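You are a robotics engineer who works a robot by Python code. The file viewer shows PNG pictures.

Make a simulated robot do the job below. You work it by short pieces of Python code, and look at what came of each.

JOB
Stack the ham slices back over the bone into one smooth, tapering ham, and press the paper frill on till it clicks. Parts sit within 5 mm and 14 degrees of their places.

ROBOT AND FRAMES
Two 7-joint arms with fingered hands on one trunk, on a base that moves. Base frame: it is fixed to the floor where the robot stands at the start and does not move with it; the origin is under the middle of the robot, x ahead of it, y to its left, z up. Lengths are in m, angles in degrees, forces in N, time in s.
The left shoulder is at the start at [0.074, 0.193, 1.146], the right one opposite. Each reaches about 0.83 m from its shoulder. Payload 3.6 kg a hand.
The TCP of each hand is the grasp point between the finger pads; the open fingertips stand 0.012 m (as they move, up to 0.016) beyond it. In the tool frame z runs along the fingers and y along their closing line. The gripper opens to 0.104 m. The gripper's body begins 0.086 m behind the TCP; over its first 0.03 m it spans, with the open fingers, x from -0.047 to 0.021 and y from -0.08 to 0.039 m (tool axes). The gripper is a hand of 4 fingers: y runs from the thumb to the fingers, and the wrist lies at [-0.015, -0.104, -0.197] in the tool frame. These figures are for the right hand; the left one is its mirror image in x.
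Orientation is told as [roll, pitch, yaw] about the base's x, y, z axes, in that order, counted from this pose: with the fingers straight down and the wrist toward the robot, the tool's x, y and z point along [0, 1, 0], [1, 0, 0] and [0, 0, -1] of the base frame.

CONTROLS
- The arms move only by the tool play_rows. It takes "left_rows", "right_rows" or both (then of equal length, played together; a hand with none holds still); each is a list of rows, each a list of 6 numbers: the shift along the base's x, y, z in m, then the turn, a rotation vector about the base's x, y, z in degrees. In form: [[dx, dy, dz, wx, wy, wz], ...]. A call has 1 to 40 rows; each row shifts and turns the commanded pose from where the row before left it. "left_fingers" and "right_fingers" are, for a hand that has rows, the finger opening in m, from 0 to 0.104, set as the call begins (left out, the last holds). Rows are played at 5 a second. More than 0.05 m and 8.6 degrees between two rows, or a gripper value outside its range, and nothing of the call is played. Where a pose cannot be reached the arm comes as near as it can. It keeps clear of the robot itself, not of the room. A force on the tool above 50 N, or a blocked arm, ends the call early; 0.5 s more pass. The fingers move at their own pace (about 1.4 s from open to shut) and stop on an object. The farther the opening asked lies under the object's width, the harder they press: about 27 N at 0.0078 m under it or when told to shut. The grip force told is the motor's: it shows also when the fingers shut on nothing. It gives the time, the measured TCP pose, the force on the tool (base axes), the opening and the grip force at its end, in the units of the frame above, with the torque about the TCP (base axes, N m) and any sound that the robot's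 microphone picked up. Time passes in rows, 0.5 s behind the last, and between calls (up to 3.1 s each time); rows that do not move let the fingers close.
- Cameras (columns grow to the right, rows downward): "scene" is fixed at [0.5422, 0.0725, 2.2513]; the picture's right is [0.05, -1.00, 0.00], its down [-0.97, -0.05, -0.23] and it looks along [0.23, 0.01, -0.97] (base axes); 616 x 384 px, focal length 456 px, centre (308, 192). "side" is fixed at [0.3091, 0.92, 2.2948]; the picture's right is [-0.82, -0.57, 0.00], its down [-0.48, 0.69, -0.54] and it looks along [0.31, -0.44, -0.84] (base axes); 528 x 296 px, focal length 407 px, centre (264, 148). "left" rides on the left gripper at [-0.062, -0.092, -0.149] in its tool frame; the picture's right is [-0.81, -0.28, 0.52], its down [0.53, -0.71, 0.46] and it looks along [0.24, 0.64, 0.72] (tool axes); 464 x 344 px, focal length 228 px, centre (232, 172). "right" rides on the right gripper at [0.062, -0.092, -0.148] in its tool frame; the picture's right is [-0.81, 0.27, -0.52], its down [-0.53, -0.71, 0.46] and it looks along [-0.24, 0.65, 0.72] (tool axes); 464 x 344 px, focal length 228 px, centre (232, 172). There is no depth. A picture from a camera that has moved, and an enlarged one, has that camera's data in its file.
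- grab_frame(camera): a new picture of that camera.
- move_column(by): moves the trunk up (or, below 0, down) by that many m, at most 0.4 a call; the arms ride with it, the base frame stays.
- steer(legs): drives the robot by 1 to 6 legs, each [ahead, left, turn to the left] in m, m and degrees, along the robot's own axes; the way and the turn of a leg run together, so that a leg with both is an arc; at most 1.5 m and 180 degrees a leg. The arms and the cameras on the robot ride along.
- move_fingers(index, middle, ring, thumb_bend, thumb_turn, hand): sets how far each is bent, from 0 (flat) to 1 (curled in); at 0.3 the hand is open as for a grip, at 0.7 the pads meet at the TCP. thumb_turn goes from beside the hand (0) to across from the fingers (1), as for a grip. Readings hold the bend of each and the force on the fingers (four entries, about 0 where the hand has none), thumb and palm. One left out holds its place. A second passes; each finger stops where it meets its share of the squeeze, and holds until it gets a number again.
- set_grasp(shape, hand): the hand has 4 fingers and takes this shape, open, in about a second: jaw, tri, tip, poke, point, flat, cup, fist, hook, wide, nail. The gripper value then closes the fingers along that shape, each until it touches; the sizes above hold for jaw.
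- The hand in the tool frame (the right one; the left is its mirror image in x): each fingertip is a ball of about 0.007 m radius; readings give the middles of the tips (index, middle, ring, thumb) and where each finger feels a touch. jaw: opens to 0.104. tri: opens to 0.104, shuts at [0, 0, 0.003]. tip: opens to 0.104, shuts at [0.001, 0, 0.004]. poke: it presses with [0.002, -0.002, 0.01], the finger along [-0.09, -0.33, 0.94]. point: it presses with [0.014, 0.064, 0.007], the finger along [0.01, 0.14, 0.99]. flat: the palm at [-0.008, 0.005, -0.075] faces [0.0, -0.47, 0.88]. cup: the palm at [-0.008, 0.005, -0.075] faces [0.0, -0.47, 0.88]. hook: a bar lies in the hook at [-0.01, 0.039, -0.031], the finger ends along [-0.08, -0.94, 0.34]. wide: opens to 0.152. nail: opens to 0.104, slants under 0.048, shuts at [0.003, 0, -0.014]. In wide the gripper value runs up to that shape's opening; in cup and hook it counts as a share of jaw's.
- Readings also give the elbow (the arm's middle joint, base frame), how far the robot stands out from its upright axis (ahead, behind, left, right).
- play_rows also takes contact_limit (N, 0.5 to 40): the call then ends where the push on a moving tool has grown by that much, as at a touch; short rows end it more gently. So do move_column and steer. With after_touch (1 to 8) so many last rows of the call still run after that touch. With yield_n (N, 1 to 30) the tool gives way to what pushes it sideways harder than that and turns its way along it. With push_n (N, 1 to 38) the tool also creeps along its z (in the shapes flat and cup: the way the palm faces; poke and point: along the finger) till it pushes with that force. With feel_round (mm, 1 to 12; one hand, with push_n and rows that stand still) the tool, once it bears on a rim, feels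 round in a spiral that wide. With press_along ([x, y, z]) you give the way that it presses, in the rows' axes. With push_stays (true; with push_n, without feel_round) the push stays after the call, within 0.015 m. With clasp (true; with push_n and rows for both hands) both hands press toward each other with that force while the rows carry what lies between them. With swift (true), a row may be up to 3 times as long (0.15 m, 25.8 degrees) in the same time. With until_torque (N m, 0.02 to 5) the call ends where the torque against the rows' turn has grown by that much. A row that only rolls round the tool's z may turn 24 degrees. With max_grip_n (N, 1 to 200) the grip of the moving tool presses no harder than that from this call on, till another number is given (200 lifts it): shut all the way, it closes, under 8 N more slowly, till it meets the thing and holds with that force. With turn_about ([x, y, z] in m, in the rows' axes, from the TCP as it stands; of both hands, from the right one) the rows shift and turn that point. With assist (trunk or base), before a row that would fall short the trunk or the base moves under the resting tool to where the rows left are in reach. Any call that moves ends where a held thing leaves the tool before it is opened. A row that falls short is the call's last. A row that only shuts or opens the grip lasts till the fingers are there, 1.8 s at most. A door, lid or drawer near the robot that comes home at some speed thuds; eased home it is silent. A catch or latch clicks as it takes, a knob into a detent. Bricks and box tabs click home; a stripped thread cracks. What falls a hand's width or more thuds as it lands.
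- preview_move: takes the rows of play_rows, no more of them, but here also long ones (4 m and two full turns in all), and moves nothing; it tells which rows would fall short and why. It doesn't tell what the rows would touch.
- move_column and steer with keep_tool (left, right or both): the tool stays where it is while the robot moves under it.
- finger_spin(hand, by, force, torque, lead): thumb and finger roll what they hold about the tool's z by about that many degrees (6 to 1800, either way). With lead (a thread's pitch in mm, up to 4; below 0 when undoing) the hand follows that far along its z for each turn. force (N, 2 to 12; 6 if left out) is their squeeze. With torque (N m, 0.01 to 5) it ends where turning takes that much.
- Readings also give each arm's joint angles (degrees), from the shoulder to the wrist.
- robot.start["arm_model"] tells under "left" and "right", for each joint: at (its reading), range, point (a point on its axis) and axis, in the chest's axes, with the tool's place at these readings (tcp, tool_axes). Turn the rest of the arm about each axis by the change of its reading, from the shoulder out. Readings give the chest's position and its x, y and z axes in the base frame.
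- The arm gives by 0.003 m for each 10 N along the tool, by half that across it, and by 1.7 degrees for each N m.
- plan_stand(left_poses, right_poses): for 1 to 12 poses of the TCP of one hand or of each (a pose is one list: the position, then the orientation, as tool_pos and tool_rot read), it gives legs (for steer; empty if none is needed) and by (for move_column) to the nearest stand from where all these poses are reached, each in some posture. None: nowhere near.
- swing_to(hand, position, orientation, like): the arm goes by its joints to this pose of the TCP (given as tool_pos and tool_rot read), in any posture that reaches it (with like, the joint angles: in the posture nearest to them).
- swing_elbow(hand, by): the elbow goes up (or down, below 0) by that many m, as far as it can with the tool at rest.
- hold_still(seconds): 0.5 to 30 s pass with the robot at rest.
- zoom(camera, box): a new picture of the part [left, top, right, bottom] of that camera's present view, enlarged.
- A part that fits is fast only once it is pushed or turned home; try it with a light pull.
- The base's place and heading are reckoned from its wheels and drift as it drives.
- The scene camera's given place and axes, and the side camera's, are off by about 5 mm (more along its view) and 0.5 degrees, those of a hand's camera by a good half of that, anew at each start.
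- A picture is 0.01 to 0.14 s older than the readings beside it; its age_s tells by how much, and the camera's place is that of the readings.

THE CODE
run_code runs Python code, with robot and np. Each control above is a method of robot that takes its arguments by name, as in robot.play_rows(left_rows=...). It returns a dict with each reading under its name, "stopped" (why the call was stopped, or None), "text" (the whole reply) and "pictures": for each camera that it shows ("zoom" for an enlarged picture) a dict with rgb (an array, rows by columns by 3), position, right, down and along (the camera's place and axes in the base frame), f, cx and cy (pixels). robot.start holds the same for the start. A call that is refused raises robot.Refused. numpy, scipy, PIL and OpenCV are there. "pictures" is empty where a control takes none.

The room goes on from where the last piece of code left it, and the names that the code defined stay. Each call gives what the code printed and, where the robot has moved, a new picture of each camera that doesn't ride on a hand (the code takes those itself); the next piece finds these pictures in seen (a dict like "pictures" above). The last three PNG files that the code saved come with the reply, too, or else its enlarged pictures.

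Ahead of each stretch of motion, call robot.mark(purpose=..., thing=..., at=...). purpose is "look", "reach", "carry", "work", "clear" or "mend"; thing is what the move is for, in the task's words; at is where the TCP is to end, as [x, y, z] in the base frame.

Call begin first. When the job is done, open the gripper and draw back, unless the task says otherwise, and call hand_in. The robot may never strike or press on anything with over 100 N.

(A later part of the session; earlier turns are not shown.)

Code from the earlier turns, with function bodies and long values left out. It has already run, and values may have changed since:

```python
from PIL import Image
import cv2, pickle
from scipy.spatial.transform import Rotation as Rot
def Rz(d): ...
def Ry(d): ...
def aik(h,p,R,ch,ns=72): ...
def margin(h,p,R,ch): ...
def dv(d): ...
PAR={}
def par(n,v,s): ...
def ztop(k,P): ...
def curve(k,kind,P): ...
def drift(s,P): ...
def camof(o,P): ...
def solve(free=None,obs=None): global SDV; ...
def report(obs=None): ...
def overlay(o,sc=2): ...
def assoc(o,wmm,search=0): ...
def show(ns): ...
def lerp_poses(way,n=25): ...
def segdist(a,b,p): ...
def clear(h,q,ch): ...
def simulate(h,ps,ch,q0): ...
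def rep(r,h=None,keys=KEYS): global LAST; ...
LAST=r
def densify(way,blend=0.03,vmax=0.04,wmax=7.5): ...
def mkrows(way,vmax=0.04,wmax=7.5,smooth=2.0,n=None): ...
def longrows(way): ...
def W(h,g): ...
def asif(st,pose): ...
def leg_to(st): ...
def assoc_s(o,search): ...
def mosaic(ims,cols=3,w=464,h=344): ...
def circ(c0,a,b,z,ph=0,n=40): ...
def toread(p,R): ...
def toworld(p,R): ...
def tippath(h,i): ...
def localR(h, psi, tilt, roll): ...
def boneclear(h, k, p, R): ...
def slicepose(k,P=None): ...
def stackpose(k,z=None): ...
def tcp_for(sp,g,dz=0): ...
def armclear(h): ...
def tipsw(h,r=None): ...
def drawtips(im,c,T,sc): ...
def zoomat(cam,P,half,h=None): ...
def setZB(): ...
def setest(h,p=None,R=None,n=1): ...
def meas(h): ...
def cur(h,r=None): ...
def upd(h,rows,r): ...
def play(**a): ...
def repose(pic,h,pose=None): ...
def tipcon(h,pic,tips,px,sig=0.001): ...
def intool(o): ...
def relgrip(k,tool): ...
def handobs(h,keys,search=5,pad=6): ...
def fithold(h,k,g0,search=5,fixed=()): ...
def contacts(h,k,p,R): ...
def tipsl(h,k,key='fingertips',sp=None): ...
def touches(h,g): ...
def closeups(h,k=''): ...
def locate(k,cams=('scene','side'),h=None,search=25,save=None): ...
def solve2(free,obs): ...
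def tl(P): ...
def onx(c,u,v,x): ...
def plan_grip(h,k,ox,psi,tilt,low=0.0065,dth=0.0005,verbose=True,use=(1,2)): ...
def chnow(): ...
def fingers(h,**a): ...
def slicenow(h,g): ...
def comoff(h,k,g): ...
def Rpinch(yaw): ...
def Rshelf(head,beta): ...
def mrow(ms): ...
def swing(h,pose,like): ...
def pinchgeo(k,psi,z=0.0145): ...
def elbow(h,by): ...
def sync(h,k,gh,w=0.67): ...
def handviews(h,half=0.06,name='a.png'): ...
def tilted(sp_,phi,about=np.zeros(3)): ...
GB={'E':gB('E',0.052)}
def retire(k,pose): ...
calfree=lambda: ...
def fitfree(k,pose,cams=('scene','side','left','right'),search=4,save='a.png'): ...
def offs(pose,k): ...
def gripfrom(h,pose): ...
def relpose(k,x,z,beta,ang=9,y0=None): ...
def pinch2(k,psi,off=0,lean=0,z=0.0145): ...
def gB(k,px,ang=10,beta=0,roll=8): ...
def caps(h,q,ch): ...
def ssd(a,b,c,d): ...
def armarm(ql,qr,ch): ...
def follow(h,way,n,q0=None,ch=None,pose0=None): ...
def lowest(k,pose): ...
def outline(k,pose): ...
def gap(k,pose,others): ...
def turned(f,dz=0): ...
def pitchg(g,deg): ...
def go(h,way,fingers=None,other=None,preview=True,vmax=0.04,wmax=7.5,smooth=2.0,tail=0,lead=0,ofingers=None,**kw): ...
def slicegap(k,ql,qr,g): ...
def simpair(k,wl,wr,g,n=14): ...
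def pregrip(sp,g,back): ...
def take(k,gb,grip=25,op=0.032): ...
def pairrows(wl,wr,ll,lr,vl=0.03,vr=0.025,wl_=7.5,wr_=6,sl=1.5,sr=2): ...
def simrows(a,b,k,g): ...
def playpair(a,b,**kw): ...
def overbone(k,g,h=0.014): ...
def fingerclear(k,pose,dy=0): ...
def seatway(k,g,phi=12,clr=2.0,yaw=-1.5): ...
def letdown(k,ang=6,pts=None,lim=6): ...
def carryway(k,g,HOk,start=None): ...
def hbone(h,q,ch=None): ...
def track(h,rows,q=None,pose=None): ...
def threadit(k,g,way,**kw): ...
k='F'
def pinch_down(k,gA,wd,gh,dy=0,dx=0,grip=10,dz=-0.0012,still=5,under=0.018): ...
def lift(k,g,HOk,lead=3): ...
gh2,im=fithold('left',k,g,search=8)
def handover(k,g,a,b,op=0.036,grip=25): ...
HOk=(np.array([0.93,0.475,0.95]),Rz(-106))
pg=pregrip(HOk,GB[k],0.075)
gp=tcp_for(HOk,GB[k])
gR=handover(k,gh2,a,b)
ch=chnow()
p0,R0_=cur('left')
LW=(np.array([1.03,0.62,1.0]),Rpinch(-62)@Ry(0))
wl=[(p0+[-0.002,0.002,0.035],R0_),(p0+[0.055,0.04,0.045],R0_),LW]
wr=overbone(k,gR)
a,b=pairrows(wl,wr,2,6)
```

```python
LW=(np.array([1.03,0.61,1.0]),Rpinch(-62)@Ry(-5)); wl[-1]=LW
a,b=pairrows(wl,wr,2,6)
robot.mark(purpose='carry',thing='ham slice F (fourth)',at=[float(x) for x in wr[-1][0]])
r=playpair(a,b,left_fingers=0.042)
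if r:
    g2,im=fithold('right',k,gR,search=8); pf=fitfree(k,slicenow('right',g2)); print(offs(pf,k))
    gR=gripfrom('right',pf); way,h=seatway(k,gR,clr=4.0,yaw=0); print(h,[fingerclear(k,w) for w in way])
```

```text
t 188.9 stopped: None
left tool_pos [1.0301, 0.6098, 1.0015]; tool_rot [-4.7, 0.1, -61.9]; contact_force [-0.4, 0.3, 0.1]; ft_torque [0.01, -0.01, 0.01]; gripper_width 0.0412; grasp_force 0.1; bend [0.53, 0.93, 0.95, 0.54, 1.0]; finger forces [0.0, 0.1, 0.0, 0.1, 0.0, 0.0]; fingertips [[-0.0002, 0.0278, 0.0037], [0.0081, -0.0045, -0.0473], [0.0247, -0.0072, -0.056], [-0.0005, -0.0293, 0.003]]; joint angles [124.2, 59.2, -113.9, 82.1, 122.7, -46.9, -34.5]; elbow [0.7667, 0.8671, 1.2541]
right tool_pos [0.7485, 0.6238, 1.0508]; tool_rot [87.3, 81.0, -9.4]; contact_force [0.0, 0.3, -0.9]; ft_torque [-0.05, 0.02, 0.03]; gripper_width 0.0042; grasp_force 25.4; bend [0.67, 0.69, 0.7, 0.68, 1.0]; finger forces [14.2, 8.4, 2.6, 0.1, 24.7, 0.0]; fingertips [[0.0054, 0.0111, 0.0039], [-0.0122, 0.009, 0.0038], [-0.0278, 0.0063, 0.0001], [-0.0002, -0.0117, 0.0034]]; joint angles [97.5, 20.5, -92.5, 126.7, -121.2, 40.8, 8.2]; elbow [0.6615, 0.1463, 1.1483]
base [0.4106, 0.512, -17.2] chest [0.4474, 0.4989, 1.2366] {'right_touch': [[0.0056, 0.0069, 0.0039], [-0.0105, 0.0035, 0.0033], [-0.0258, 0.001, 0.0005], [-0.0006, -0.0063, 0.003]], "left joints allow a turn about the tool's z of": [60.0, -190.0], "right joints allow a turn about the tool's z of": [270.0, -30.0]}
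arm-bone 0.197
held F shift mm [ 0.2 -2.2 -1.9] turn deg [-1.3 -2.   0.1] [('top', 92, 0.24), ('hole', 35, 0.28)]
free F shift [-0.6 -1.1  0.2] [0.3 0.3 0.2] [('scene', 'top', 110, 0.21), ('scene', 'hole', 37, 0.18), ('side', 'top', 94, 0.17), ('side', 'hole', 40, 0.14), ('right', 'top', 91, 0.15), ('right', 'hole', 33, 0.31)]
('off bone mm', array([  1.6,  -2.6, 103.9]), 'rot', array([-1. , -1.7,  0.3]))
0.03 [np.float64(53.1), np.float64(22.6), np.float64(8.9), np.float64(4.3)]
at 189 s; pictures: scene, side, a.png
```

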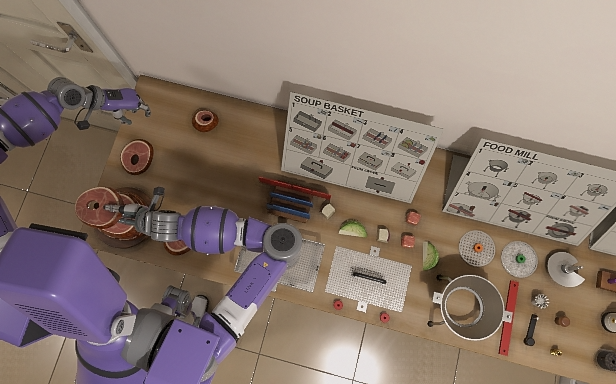

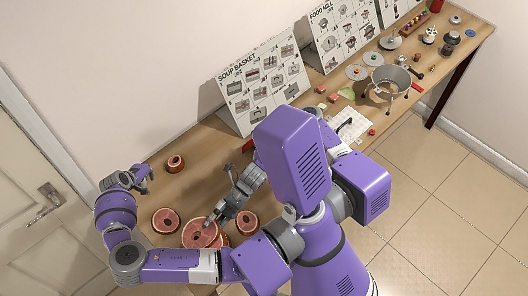

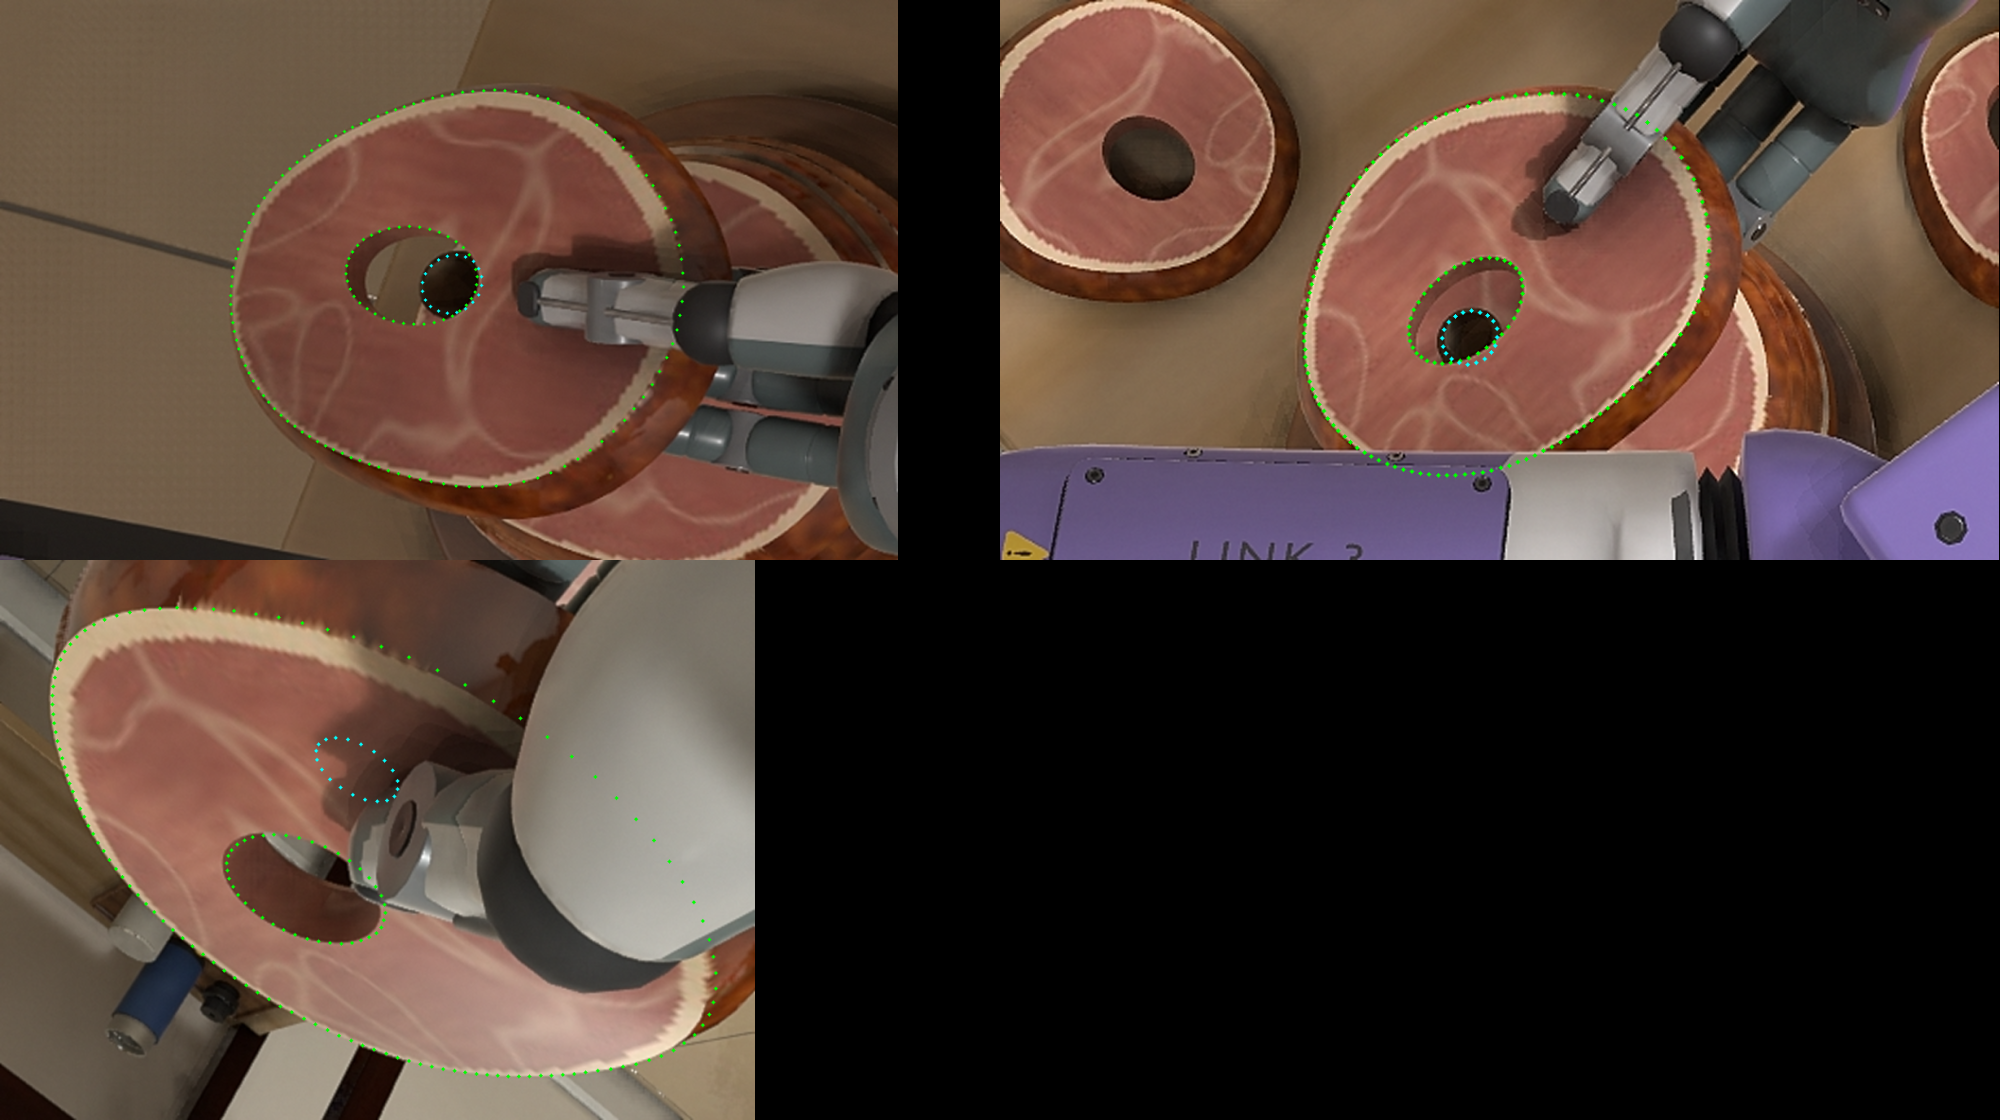

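```python
pf=threadit(k,gR,way)
```

```text
t 192.1 stopped: None
right tool_pos [0.7511, 0.6276, 0.9864]; tool_rot [41.6, 75.9, -54.8]; contact_force [0.4, -0.4, -0.8]; ft_torque [-0.07, 0.0, 0.03]; gripper_width 0.0043; grasp_force 25.2; bend [0.68, 0.69, 0.7, 0.68, 1.0]; finger forces [13.7, 9.1, 2.9, 0.0, 25.3, 0.0]; fingertips [[0.0054, 0.0111, 0.0039], [-0.0111, 0.009, 0.0038], [-0.0278, 0.0063, 0.0001], [-0.0002, -0.0117, 0.0034]]; joint angles [96.3, 15.7, -97.8, 121.8, -124.3, 46.9, 8.2]; elbow [0.6718, 0.1696, 1.1389]
base [0.4106, 0.512, -17.2] chest [0.4477, 0.4989, 1.236] {'right_touch': [[0.0062, 0.0085, 0.004], [-0.0097, 0.005, 0.0038], [-0.0268, 0.0024, -0.0004], [-0.0014, -0.0057, 0.0031]], "right joints allow a turn about the tool's z of": [290.0, -30.0]}
14 rows; reading off target mm [-0.4  1.   2. ] deg [ 0.24 -0.15 -0.34] arm-bone 0.161
free F shift [ 0.7  0.1 -0.3] [ 1.4 -0.4 -0.6] [('scene', 'top', 111, 0.11), ('scene', 'hole', 27, 0.28), ('side', 'top', 66, 0.26), ('side', 'hole', 22, 0.28), ('right', 'top', 90, 0.21), ('right', 'hole', 22, 0.4)]
('off bone mm', array([ 0.8,  0.7, 30.2]), 'rot', array([  1.5, -12.4,  -0.5])) 4.6
gaps [np.float64(7.4), np.float64(5.8), np.float64(5.2), np.float64(4.8), np.float64(8.8), np.float64(28.9)]
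t 193.2 stopped: None
right tool_pos [0.751, 0.6274, 0.9865]; tool_rot [40.6, 75.6, -55.5]; contact_force [0.6, -1.4, -1.3]; ft_torque [0.02, -0.01, 0.03]; gripper_width 0.0292; grasp_force 0.4; bend [0.67, 0.68, 0.7, 0.58, 1.0]; finger forces [0.4, 0.5, 0.0, 0.1, 0.0, 0.0]; fingertips [[0.0052, 0.0122, 0.0041], [-0.0111, 0.009, 0.0038], [-0.0278, 0.0075, 0.0], [-0.0029, -0.032, 0.0028]]; joint angles [96.6, 15.5, -97.8, 121.8, -124.1, 47.4, 8.4]; elbow [0.6721, 0.1712, 1.1397]
base [0.4106, 0.512, -17.2] chest [0.4476, 0.4989, 1.236] {'left_mean force': [0.0, 0.06, -0.14], 'right_mean force': [-0.24, -0.27, -1.12], 'right_touch': [[0.0059, 0.0051, 0.0046], [-0.0097, 0.0019, 0.0049], None, None]}
t 197.2 stopped: None
right tool_pos [0.7445, 0.5551, 0.9628]; tool_rot [0.6, 65.1, -94.8]; contact_force [0.3, -0.3, 0.1]; ft_torque [0.03, -0.02, 0.03]; gripper_width 0.0289; grasp_force 0.1; bend [0.67, 0.69, 0.7, 0.57, 1.0]; finger forces [0.0, 0.0, 0.0, 0.0, 0.0, 0.1]; fingertips [[0.0052, 0.0122, 0.0041], [-0.0117, 0.0089, 0.0047], [-0.0284, 0.0065, 0.0003], [-0.0029, -0.032, 0.0028]]; joint angles [105.0, 20.9, -100.3, 122.5, -103.9, 54.8, 1.4]; elbow [0.6707, 0.1399, 1.183]
base [0.4106, 0.512, -17.2] chest [0.4454, 0.4989, 1.2339] {"right joints allow a turn about the tool's z of": [360.0, -50.0]}
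13 rows; reading off target mm [-0.  -0.7 -0.3] deg [ 0.08 -0.26  0.02] arm-bone 0.196
free F shift [ 1.4 -0.5  0.8] [0.1 0.9 3.2] [('scene', 'top', 104, 0.2), ('scene', 'hole', 23, 0.42), ('side', 'top', 68, 0.2), ('side', 'hole', 11, 0.22), ('right', 'top', 73, 0.3), ('right', 'hole', 17, 0.63)]
('off bone mm', array([0.2, 1.4, 0.8]), 'rot', array([0.1, 0.9, 3.2]))
at 197 s; pictures: scene, side, b.png, a.png
```

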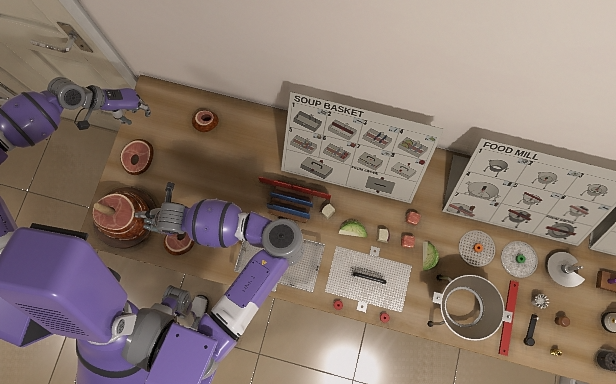

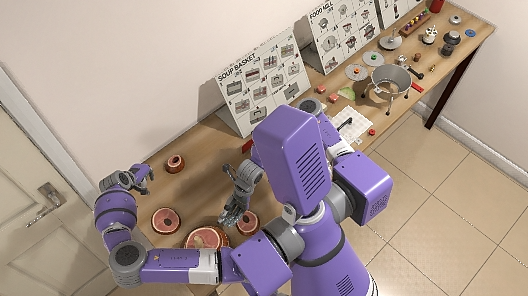

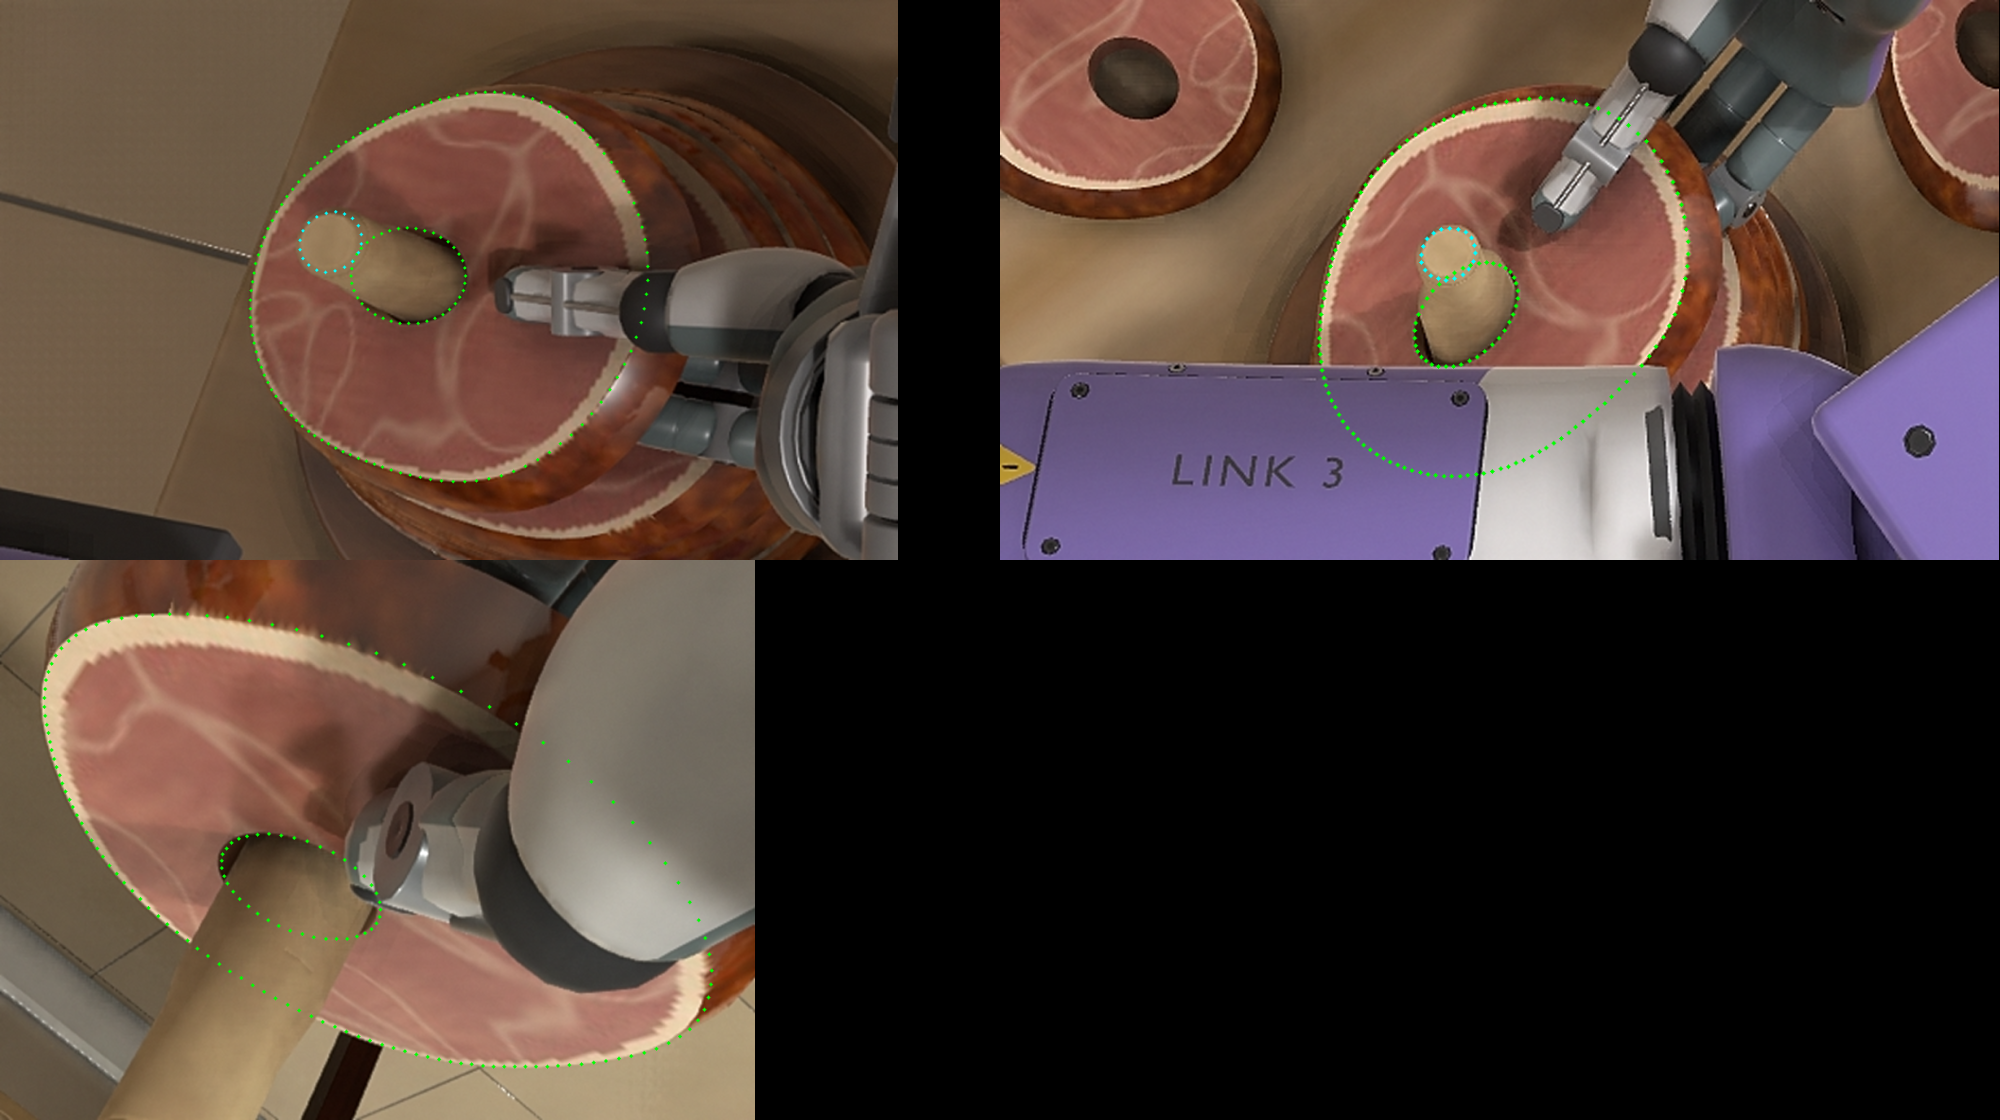

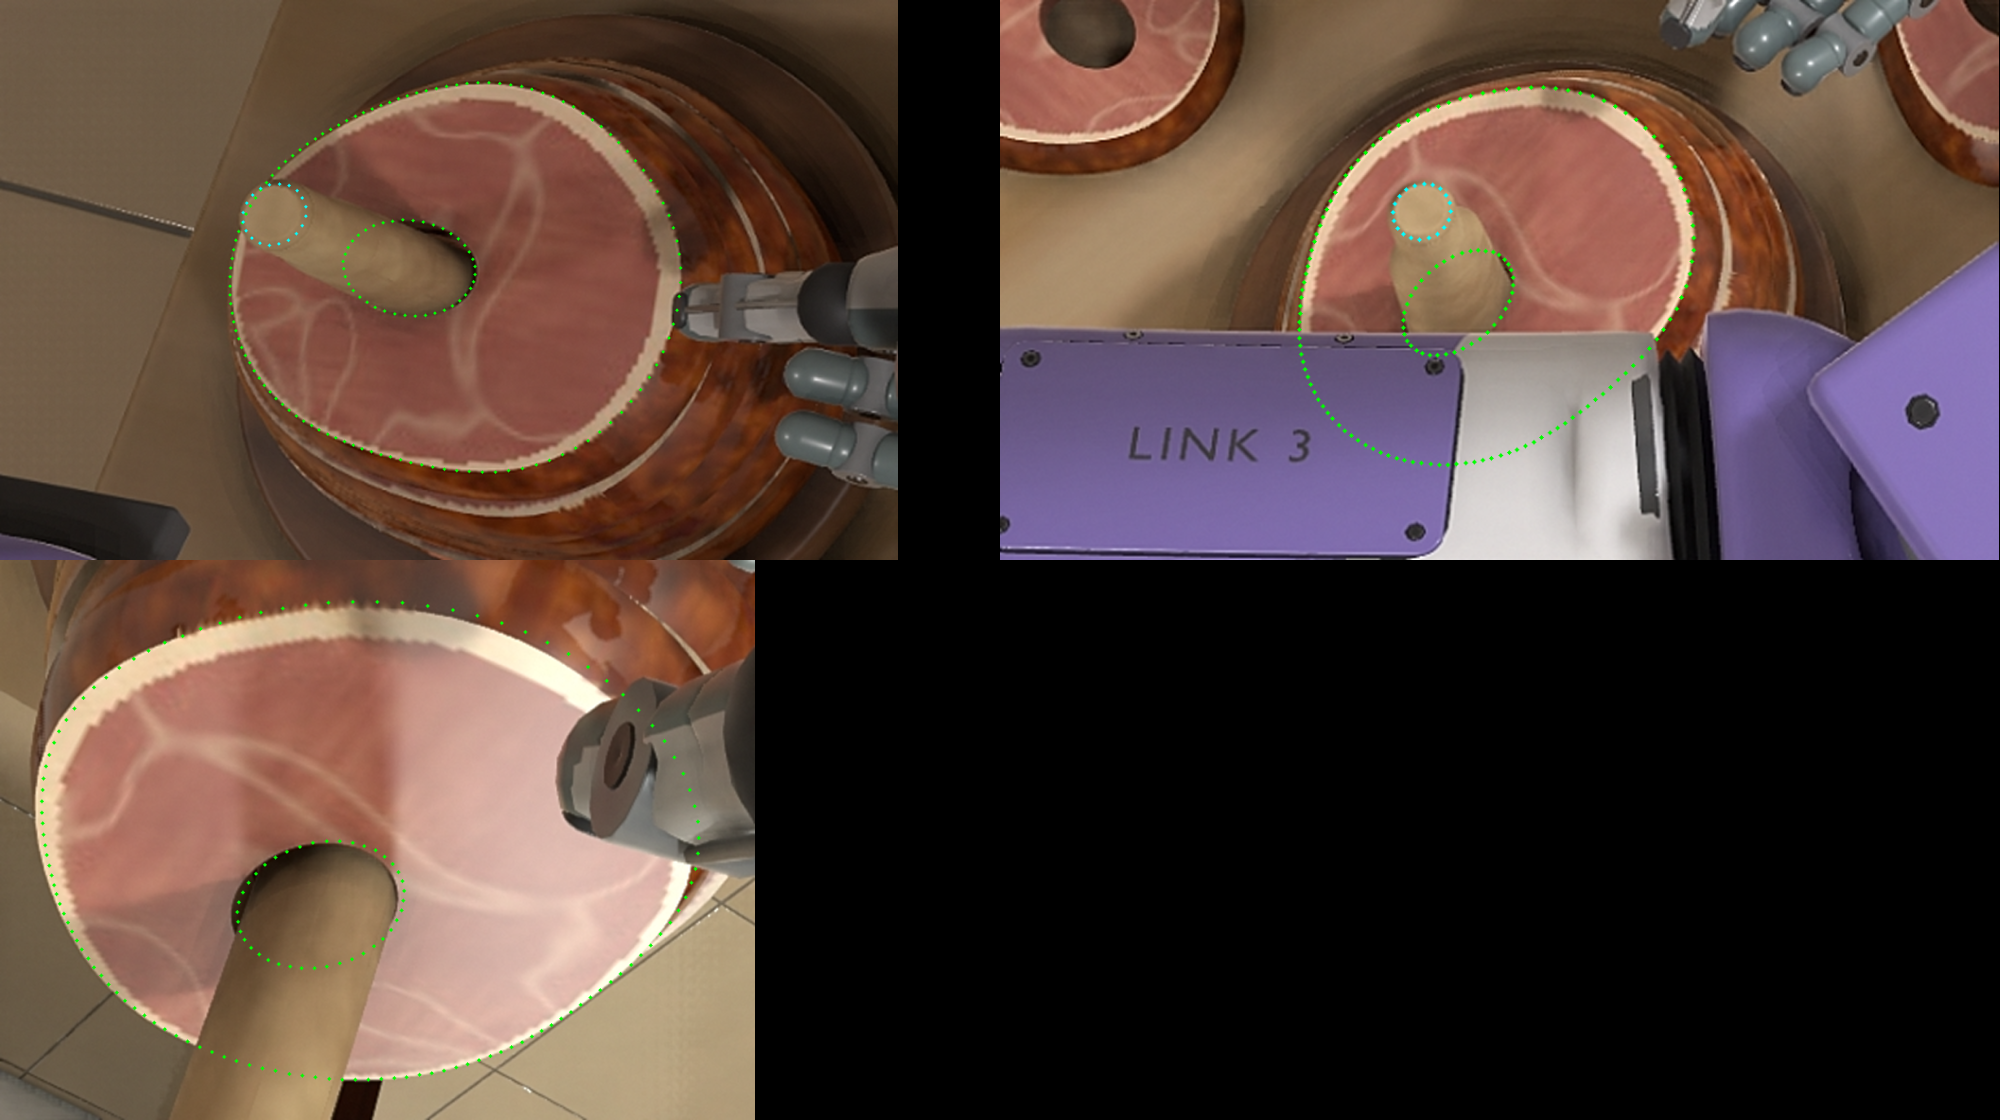

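```python
def track(h,rows,q=None,pose=None,ch=None):
    q=np.array(LAST[h+'_joint angles'] if q is None else q); p,R=pose or cur(h); out=[]; ch=ch or chnow()
    for w in rows:
        p=p+w[:3]; R=Rot.from_rotvec(np.radians(w[3:])).as_matrix()@R; Q,el,mg=aik(h,p,R,ch,ns=180)
        if not len(Q): out.append((q,-99,p,R)); continue
        c=np.linalg.norm(Q-q,axis=1)+np.maximum(0,15-mg)*1.5; j=np.argmin(c); q=Q[j]; out.append((q,mg[j],p,R))
    return out
def shifted(da,dl,dt):
    b=np.array(LAST['robot x, y, heading']); c=chnow(); Rb=Rz(dt); o=np.r_[b[:2],0]; d=Rz(b[2])@[da,dl,0]
    return (o+d+Rb@(c[0]-o),Rb@c[1]),(lambda P:(o+d+Rb@(P[0]-o),Rb@P[1]))
HOd=(np.array([0.93,0.50,0.95]),Rz(-102))
for sh in[(0,0,0),(-0.04,0,0),(-0.07,0,0),(-0.10,0,0),(-0.05,0.05,0),(-0.08,0.04,0),(0,0.08,0)]:
    c,T=shifted(*sh); out=[]
    for ln in(-28,-20):
        gD=pitchg(pinch2('D',0,0,ln)[0],2.5); pk=tcp_for(slicepose('D'),gD); st=T(cur('left'))
        rows=mkrows([st,(pk[0]+[0.03,0,0.05],pk[1]),pk,(pk[0]+[0.01,0,0.03],pk[1]),tcp_for((np.array([0.96,0.58,0.92]),Rz(-45)),gD),tcp_for(HOd,gD)],0.02,5,1)
        t=track('left',rows,pose=st,ch=c); Qs=np.array([x[0] for x in t])
        out.append((ln,round(min(x[1] for x in t)),'j2max',round(Qs[:,1].max()),'step',round(np.abs(np.diff(Qs,axis=0)).max()),min(hbone('left',q,c) for q in Qs),Qs[-1].round().astype(int).tolist()))
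    print(sh,out)
    print('    G',[round(margin('left',*tcp_for(slicepose('G'),pinch2('G',0,0,ln)[0]),c)) for ln in(0,12,24)],'B',[round(margin('left',*tcp_for(slicepose('B'),pinch2('B',ps,-10,ln)[0]),c)) for ps,ln in((-110,0),(-110,15),(-125,15))],'Rbone',round(margin('right',*tcp_for(stackpose('G',1.045),gB('G',0.036,6)),c)),'Rho',round(margin('right',*pregrip(HOd,gB('G',0.036,6),0.075),c)))
```

```text
(0, 0, 0) [(-28, 26, 'j2max', 86, 'step', 16, (0.031, 'cam'), [107, 36, -98, 56, 135, -87, -62]), (-20, 21, 'j2max', 83, 'step', 13, (0.032, 'cam'), [111, 42, -102, 68, 134, -77, -62])]
    G [31, 35, 38] B [54, 47, 53] Rbone 20 Rho 55
(-0.04, 0, 0) [(-28, 10, 'j2max', 80, 'step', 16, (0.031, 'cam'), [105, 23, -97, 28, 135, -98, -71]), (-20, 17, 'j2max', 76, 'step', 15, (0.032, 'cam'), [109, 33, -102, 50, 136, -83, -68])]
    G [30, 32, 34] B [42, 38, 43] Rbone 27 Rho 42
(-0.07, 0, 0) [(-28, -99, 'j2max', 73, 'step', 20, (0.031, 'cam'), [103, 28, -92, 30, 134, -89, -61]), (-20, 7, 'j2max', 72, 'step', 14, (0.032, 'cam'), [106, 21, -97, 25, 133, -93, -76])]
    G [27, 31, 32] B [26, 20, 28] Rbone 33 Rho 27
(-0.1, 0, 0) [(-28, -99, 'j2max', 69, 'step', 18, (0.031, 'cam'), [101, 31, -89, 31, 133, -81, -53]), (-20, -99, 'j2max', 65, 'step', 16, (0.032, 'cam'), [105, 26, -95, 28, 134, -83, -65])]
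    G [26, 28, 30] B [-1, -1, -1] Rbone 39 Rho -1
(-0.05, 0.05, 0) [(-28, 5, 'j2max', 72, 'step', 21, (0.031, 'cam'), [105, 15, -96, 23, 135, -97, -69]), (-20, 16, 'j2max', 69, 'step', 16, (0.032, 'cam'), [107, 27, -97, 47, 132, -83, -64])]
    G [29, 33, 36] B [34, 26, 35] Rbone 23 Rho 38
(-0.08, 0.04, 0) [(-28, -99, 'j2max', 69, 'step', 20, (0.031, 'cam'), [103, 23, -93, 28, 135, -87, -59]), (-20, -99, 'j2max', 64, 'step', 17, (0.032, 'cam'), [106, 17, -96, 25, 133, -90, -71])]
    G [26, 29, 32] B [15, -1, 16] Rbone 30 Rho 21
(0, 0.08, 0) [(-28, 15, 'j2max', 76, 'step', 20, (0.031, 'cam'), [107, 30, -98, 60, 136, -80, -54]), (-20, 15, 'j2max', 72, 'step', 15, (0.032, 'cam'), [111, 35, -102, 71, 133, -70, -54])]
    G [28, 35, 40] B [43, 35, 41] Rbone 10 Rho 57
at 197 s; pictures: none, as the robot has not moved
```

```python
k='D'; ch=chnow()
gA,wd,info=pinch2(k,0,0,-20); gA=pitchg(gA,2.5); print(wd,(np.array([[0,.019,.0037],[0,-.019,.003],[.025,-.004,-.066],[.028,.03,-.035]])@gA[1].T+gA[0]).round(4))
hov=tcp_for(slicepose(k),gA,0.025); HOk=(np.array([0.92,0.51,0.95]),Rz(-102)); GB[k]=gB(k,0.040,6,roll=6); pg=pregrip(HOk,GB[k],0.075); pr,Rr=cur('right')
wl=[(hov[0]+[0.05,-0.01,0.04],Rpinch(-25)@Ry(-15)),hov]
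wr=[(pr+[0.01,-0.05,0.005],Rshelf(84,18)),(pg[0]+[-0.07,0.02,0.004],Rshelf(84,5)),pg]
a,b=pairrows(wl,wr,0,0,vl=0.02,vr=0.025,wl_=5,sl=1.5,sr=1.5)
for (ql,ml,pl,Rl),(qr,mr,pr_,Rr_) in zip(track('left',a),track('right',b)): print(ql.round(),round(ml),qr.round(),round(mr),armarm(ql,qr,ch),hbone('left',ql),clear('left',ql,ch)[1].round(2))
print(robot.preview_move(left_rows=a,right_rows=b)['text'])
```

```text
0.0275 [[-0.0123 -0.0002  0.01  ]
 [-0.0502  0.0006  0.0122]
 [-0.0322  0.0475  0.0678]
 [ 0.0004  0.0392  0.0363]]
[ 124.   60. -113.   83.  121.  -47.  -32.] 34 [ 105.   23. -100.  123. -103.   54.   -0.] 21 (np.float64(0.209), 'cam', 'cam') (0.178, 'cam') [0.76 0.87 1.25]
[ 124.   63. -114.   87.  118.  -44.  -26.] 33 [ 103.   28.  -99.  124. -101.   51.   -6.] 20 (np.float64(0.22), 'cam', 'thumb') (0.167, 'cam') [0.76 0.88 1.25]
[ 124.   65. -115.   91.  114.  -41.  -19.] 32 [ 103.   34. -100.  123.  -97.   48.  -14.] 21 (np.float64(0.216), 'cam', 'thumb') (0.154, 'cam') [0.75 0.89 1.25]
[ 125.   68. -117.   95.  110.  -38.  -11.] 30 [102.  37. -99. 120. -91.  45. -23.] 24 (np.float64(0.211), 'cam', 'thumb') (0.142, 'cam') [0.74 0.9  1.24]
[ 125.   70. -118.   98.  104.  -35.   -3.] 29 [100.  39. -98. 116. -85.  44. -33.] 28 (np.float64(0.208), 'cam', 'thumb') (0.13, 'cam') [0.73 0.91 1.24]
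[ 124.   72. -119.  102.   98.  -33.    6.] 28 [ 97.  40. -95. 111. -79.  45. -42.] 33 (np.float64(0.208), 'fing', 'thumb') (0.119, 'cam') [0.72 0.92 1.24]
[ 124.   74. -120.  105.   91.  -32.   16.] 27 [ 94.  41. -91. 106. -74.  47. -51.] 38 (np.float64(0.208), 'fing', 'thumb') (0.108, 'cam') [0.71 0.93 1.23]
[ 123.   76. -120.  108.   83.  -31.   26.] 27 [ 91.  41. -87. 100. -69.  49. -59.] 44 (np.float64(0.212), 'fing', 'thumb') (0.097, 'cam') [0.7  0.93 1.23]
[ 122.   78. -120.  111.   75.  -31.   37.] 27 [ 89.  39. -84.  94. -66.  51. -65.] 50 (np.float64(0.213), 'fing', 'thumb') (0.086, 'cam') [0.69 0.94 1.23]
[ 119.   80. -119.  114.   67.  -31.   48.] 28 [ 87.  36. -82.  87. -64.  53. -72.] 57 (np.float64(0.213), 'fing', 'fing') (0.074, 'cam') [0.68 0.94 1.22]
[ 115.   82. -117.  117.   58.  -32.   59.] 27 [ 86.  34. -79.  81. -61.  55. -77.] 57 (np.float64(0.215), 'fing', 'fing') (0.062, 'cam') [0.68 0.95 1.22]
[ 107.   84. -111.  120.   50.  -33.   70.] 24 [ 86.  33. -79.  78. -61.  55. -80.] 56 (np.float64(0.218), 'fing', 'fing') (0.05, 'cam') [0.67 0.95 1.21]
[ 113.   84. -119.  122.   42.  -34.   81.] 22 [ 86.  33. -79.  78. -61.  55. -80.] 56 (np.float64(0.221), 'fing', 'fing') (0.04, 'cam') [0.67 0.95 1.21]
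[ 109.   84. -116.  123.   40.  -34.   84.] 21 [ 86.  33. -79.  78. -61.  55. -80.] 56 (np.float64(0.222), 'fing', 'fing') (0.036, 'cam') [0.66 0.96 1.21]
every row is in reach
left fingertips at the last pose, as now bent (base frame): [[0.935, 0.653, 0.892], [0.907, 0.681, 0.939], [0.906, 0.699, 0.942], [0.878, 0.657, 0.896]]
right fingertips at the last pose, as now bent (base frame): [[0.919, 0.402, 0.943], [0.903, 0.403, 0.946], [0.885, 0.401, 0.946], [0.906, 0.402, 0.986]]
at 197 s; pictures: scene, side
```

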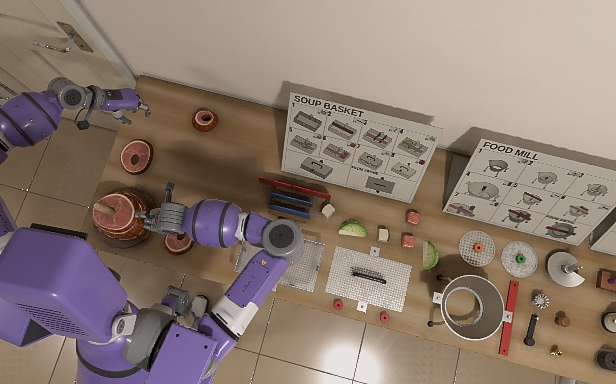

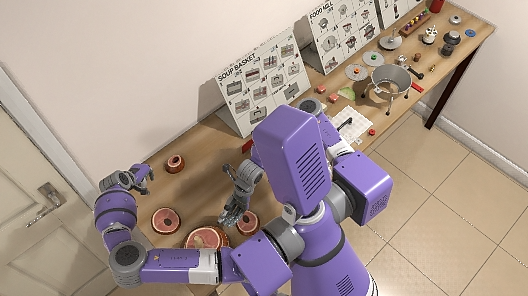

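```python
robot.mark(purpose='reach',thing='ham slice D (fifth)',at=[float(x) for x in tcp_for(slicepose(k),gA)[0]])
r=playpair(a,b,right_fingers=0.036)
print(hbone('left',LAST['left_joint angles']))
gh,im=fithold('left',k,relgrip(k,toworld(*cur('left')))); touches('left',gh); Image.fromarray(im).save('a.png'); print(gh[0],gA[0],np.degrees(Rot.from_matrix(gh[1]@gA[1].T).as_rotvec()).round(1))
o=zoomat('scene',np.r_[PAR['O'][:2]+[0.05,0],1.03],0.12); o2=zoomat('side',np.r_[PAR['O'][:2]+[0.05,0],1.03],0.12)
Image.fromarray(np.hstack([cv2.resize(x['pic']['rgb'],(924,560)) for x in(o,o2)])).save('b.png')
```

```text
t 200.4 stopped: None
left tool_pos [0.9078, 0.6562, 0.8977]; tool_rot [-20.2, 2.1, -5.0]; contact_force [0.6, 1.1, 0.4]; ft_torque [-0.01, -0.01, 0.04]; gripper_width 0.0412; grasp_force 0.1; bend [0.53, 0.93, 0.95, 0.54, 1.0]; finger forces [0.0, 0.0, 0.1, 0.0, 0.0, 0.0]; fingertips [[-0.0002, 0.0278, 0.0037], [0.0081, -0.0045, -0.0473], [0.0246, -0.0068, -0.0539], [-0.0005, -0.0293, 0.003]]; joint angles [111.2, 83.7, -120.4, 122.5, 37.1, -33.3, 86.4]; elbow [0.6682, 0.9539, 1.2154]
right tool_pos [0.9122, 0.398, 0.9541]; tool_rot [90.3, 84.3, -5.0]; contact_force [0.6, -0.5, -0.5]; ft_torque [0.0, 0.0, 0.0]; gripper_width 0.0337; grasp_force 0.0; bend [0.56, 0.56, 0.56, 0.57, 1.0]; finger forces [0.1, 0.0, 0.1, 0.0, 0.0, 0.1]; fingertips [[0.0061, 0.0253, 0.0043], [-0.0104, 0.0252, 0.0042], [-0.028, 0.0251, 0.0004], [0.0002, -0.0255, 0.0028]]; joint angles [86.4, 32.6, -81.1, 77.3, -58.4, 54.7, -81.4]; elbow [0.6042, 0.0979, 1.1145]
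base [0.4106, 0.512, -17.2] chest [0.4453, 0.4981, 1.2389] {"left joints allow a turn about the tool's z of": [10.0, -130.0], "right joints allow a turn about the tool's z of": [50.0, -80.0]}
arm-bone 0.043
(0.036, 'cam')
held D shift mm [1.1 0.  0.1] turn deg [-0.4  0.1  0.1] [('top', 63, 0.23), ('hole', 32, 0.47)]
   index [-4.5 -0.8 34.5] touch None
   middle [-34.6  24.7  80.9] touch None
   ring [-36.6  42.5  81.7] touch None
   thumb [-61.5   0.1  37.4] touch None
[-0.03213585  0.00110543  0.0389541 ] [-0.03110052  0.00136678  0.01425519] [ 0.3 -0.1 -0.1]
at 200 s; pictures: scene, side, a.png, b.png
```

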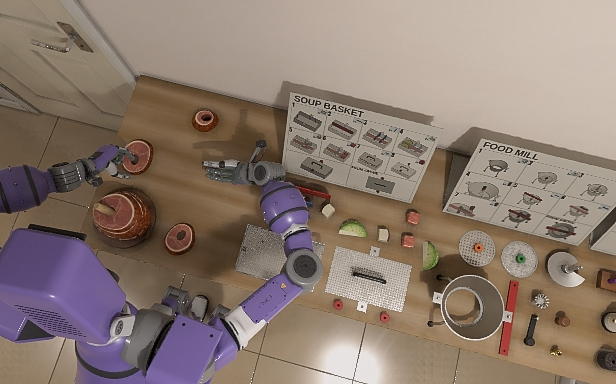

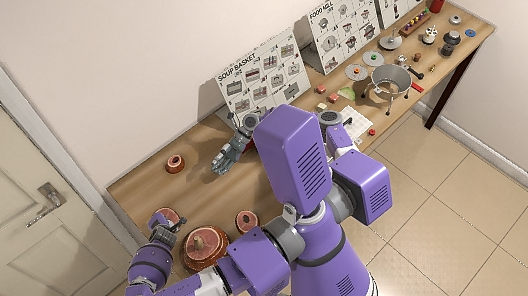

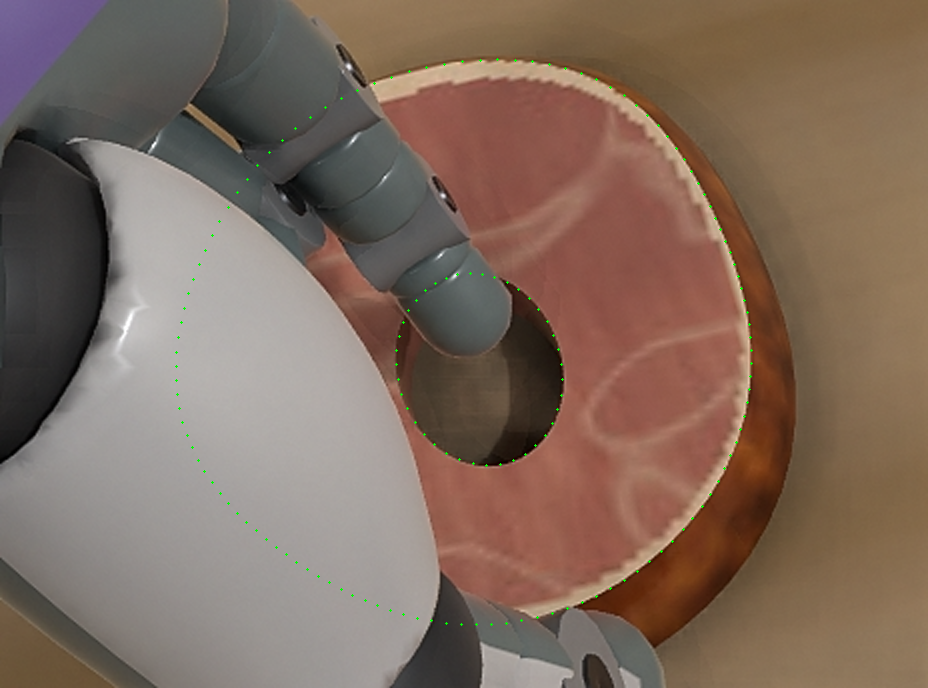

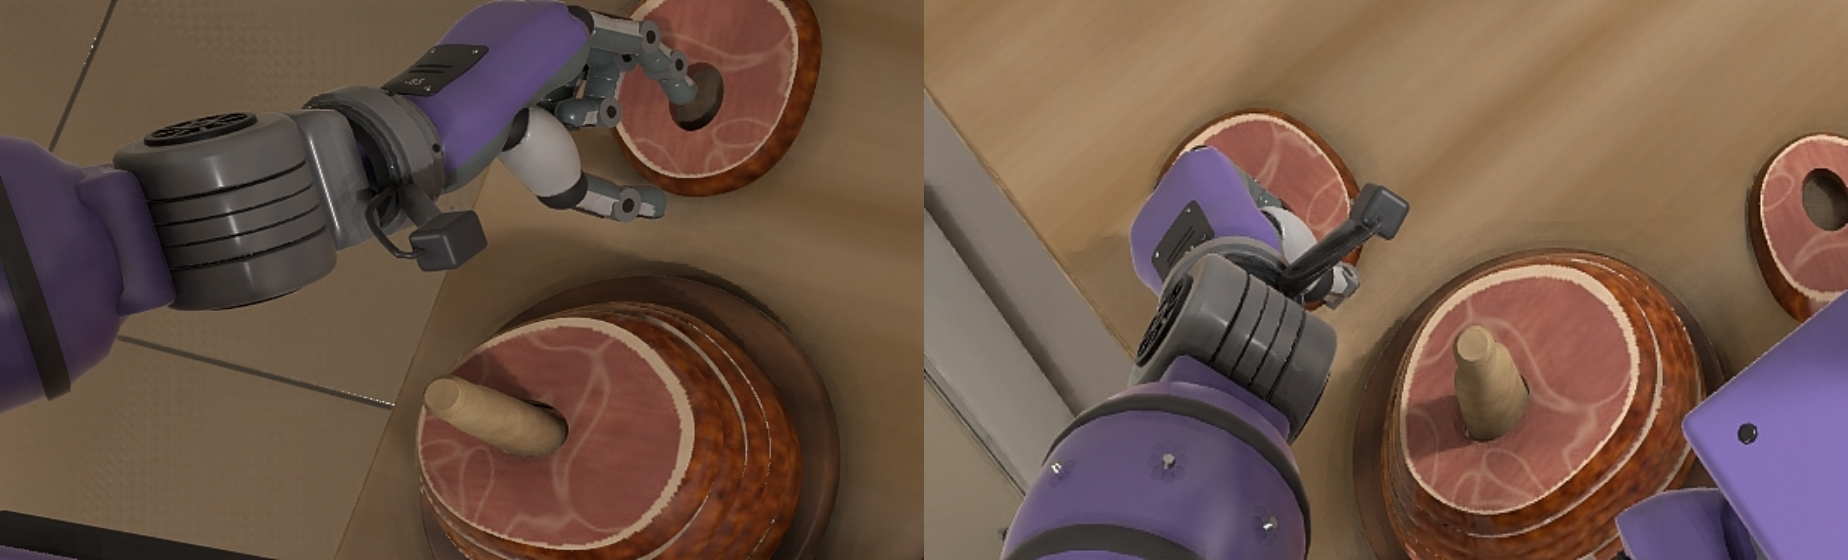

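```python
def descend(k,gA,gh,dx=0,dy=0,dz=-0.0015):
    sync('left',k,gh,w=0.8); g1=(gA[0]+[dx,dy,0],gA[1])
    r=go('left',[tcp_for(slicepose(k),g1,0.010),tcp_for(slicepose(k),g1,dz)],vmax=0.005,smooth=0.8,contact_limit=2)
    g,im=fithold('left',k,relgrip(k,toworld(*cur('left')))); touches('left',g); Image.fromarray(im).save('a.png'); return g
g=descend(k,gA,gh,dx=0.0005)
print((np.array([[0,.0175,.0037],[0,-.0175,.003]])@g[1].T+g[0]).round(4))
```

```text
t 202.5 stopped: stopped in row 7 (left hand): the force on the tool changed by as much as was asked; the commanded pose now lies on the row's line, as far along as the tool got
left tool_pos [0.9089, 0.6556, 0.8727]; tool_rot [-20.1, 2.0, -5.1]; contact_force [-0.5, 0.0, -0.4]; ft_torque [0.01, -0.04, -0.01]; gripper_width 0.0411; grasp_force 0.0; bend [0.53, 0.93, 0.95, 0.54, 1.0]; finger forces [0.9, 0.0, 0.0, 0.0, 0.0, 0.0]; fingertips [[-0.0002, 0.0278, 0.0037], [0.0081, -0.0045, -0.0473], [0.0246, -0.0068, -0.0539], [-0.0005, -0.0293, 0.003]]; joint angles [106.7, 81.2, -120.4, 119.6, 30.4, -30.6, 92.2]; elbow [0.6784, 0.9472, 1.2107]
base [0.4106, 0.512, -17.2] chest [0.4452, 0.4981, 1.2388] {'left_touch': [[0.0052, 0.0302, 0.0111], None, None, None], "left joints allow a turn about the tool's z of": [20.0, -130.0], 'stopped in row 7 (left hand)': "the force on the tool changed by as much as was asked; the commanded pose now lies on the row's line, as far along as the tool got"}
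  (estimate reset; reading-command mm [ 1.1 -0.9  0.7] [-0.1 -0.3  0.1] )
7 rows; reading off target mm [ 1.1 -0.9  0.7] deg [-0.11 -0.34  0.13] arm-bone 0.033
held D shift mm [ 1.7 -1.2 -1.8] turn deg [-0.5 -0.4  0. ] [('top', 69, 0.23), ('hole', 27, 0.44)]
   index [-3.4 -0.1 10.8] touch [-1.4  2.4  2. ]
   middle [-33.5  25.2  57.4] touch None
   ring [-35.5  43.   58.2] touch None
   thumb [-60.5   0.6  14. ] touch None
[[-0.0137  0.0002  0.0112]
 [-0.0487  0.0009  0.0133]]
at 203 s; pictures: scene, side, a.png
```

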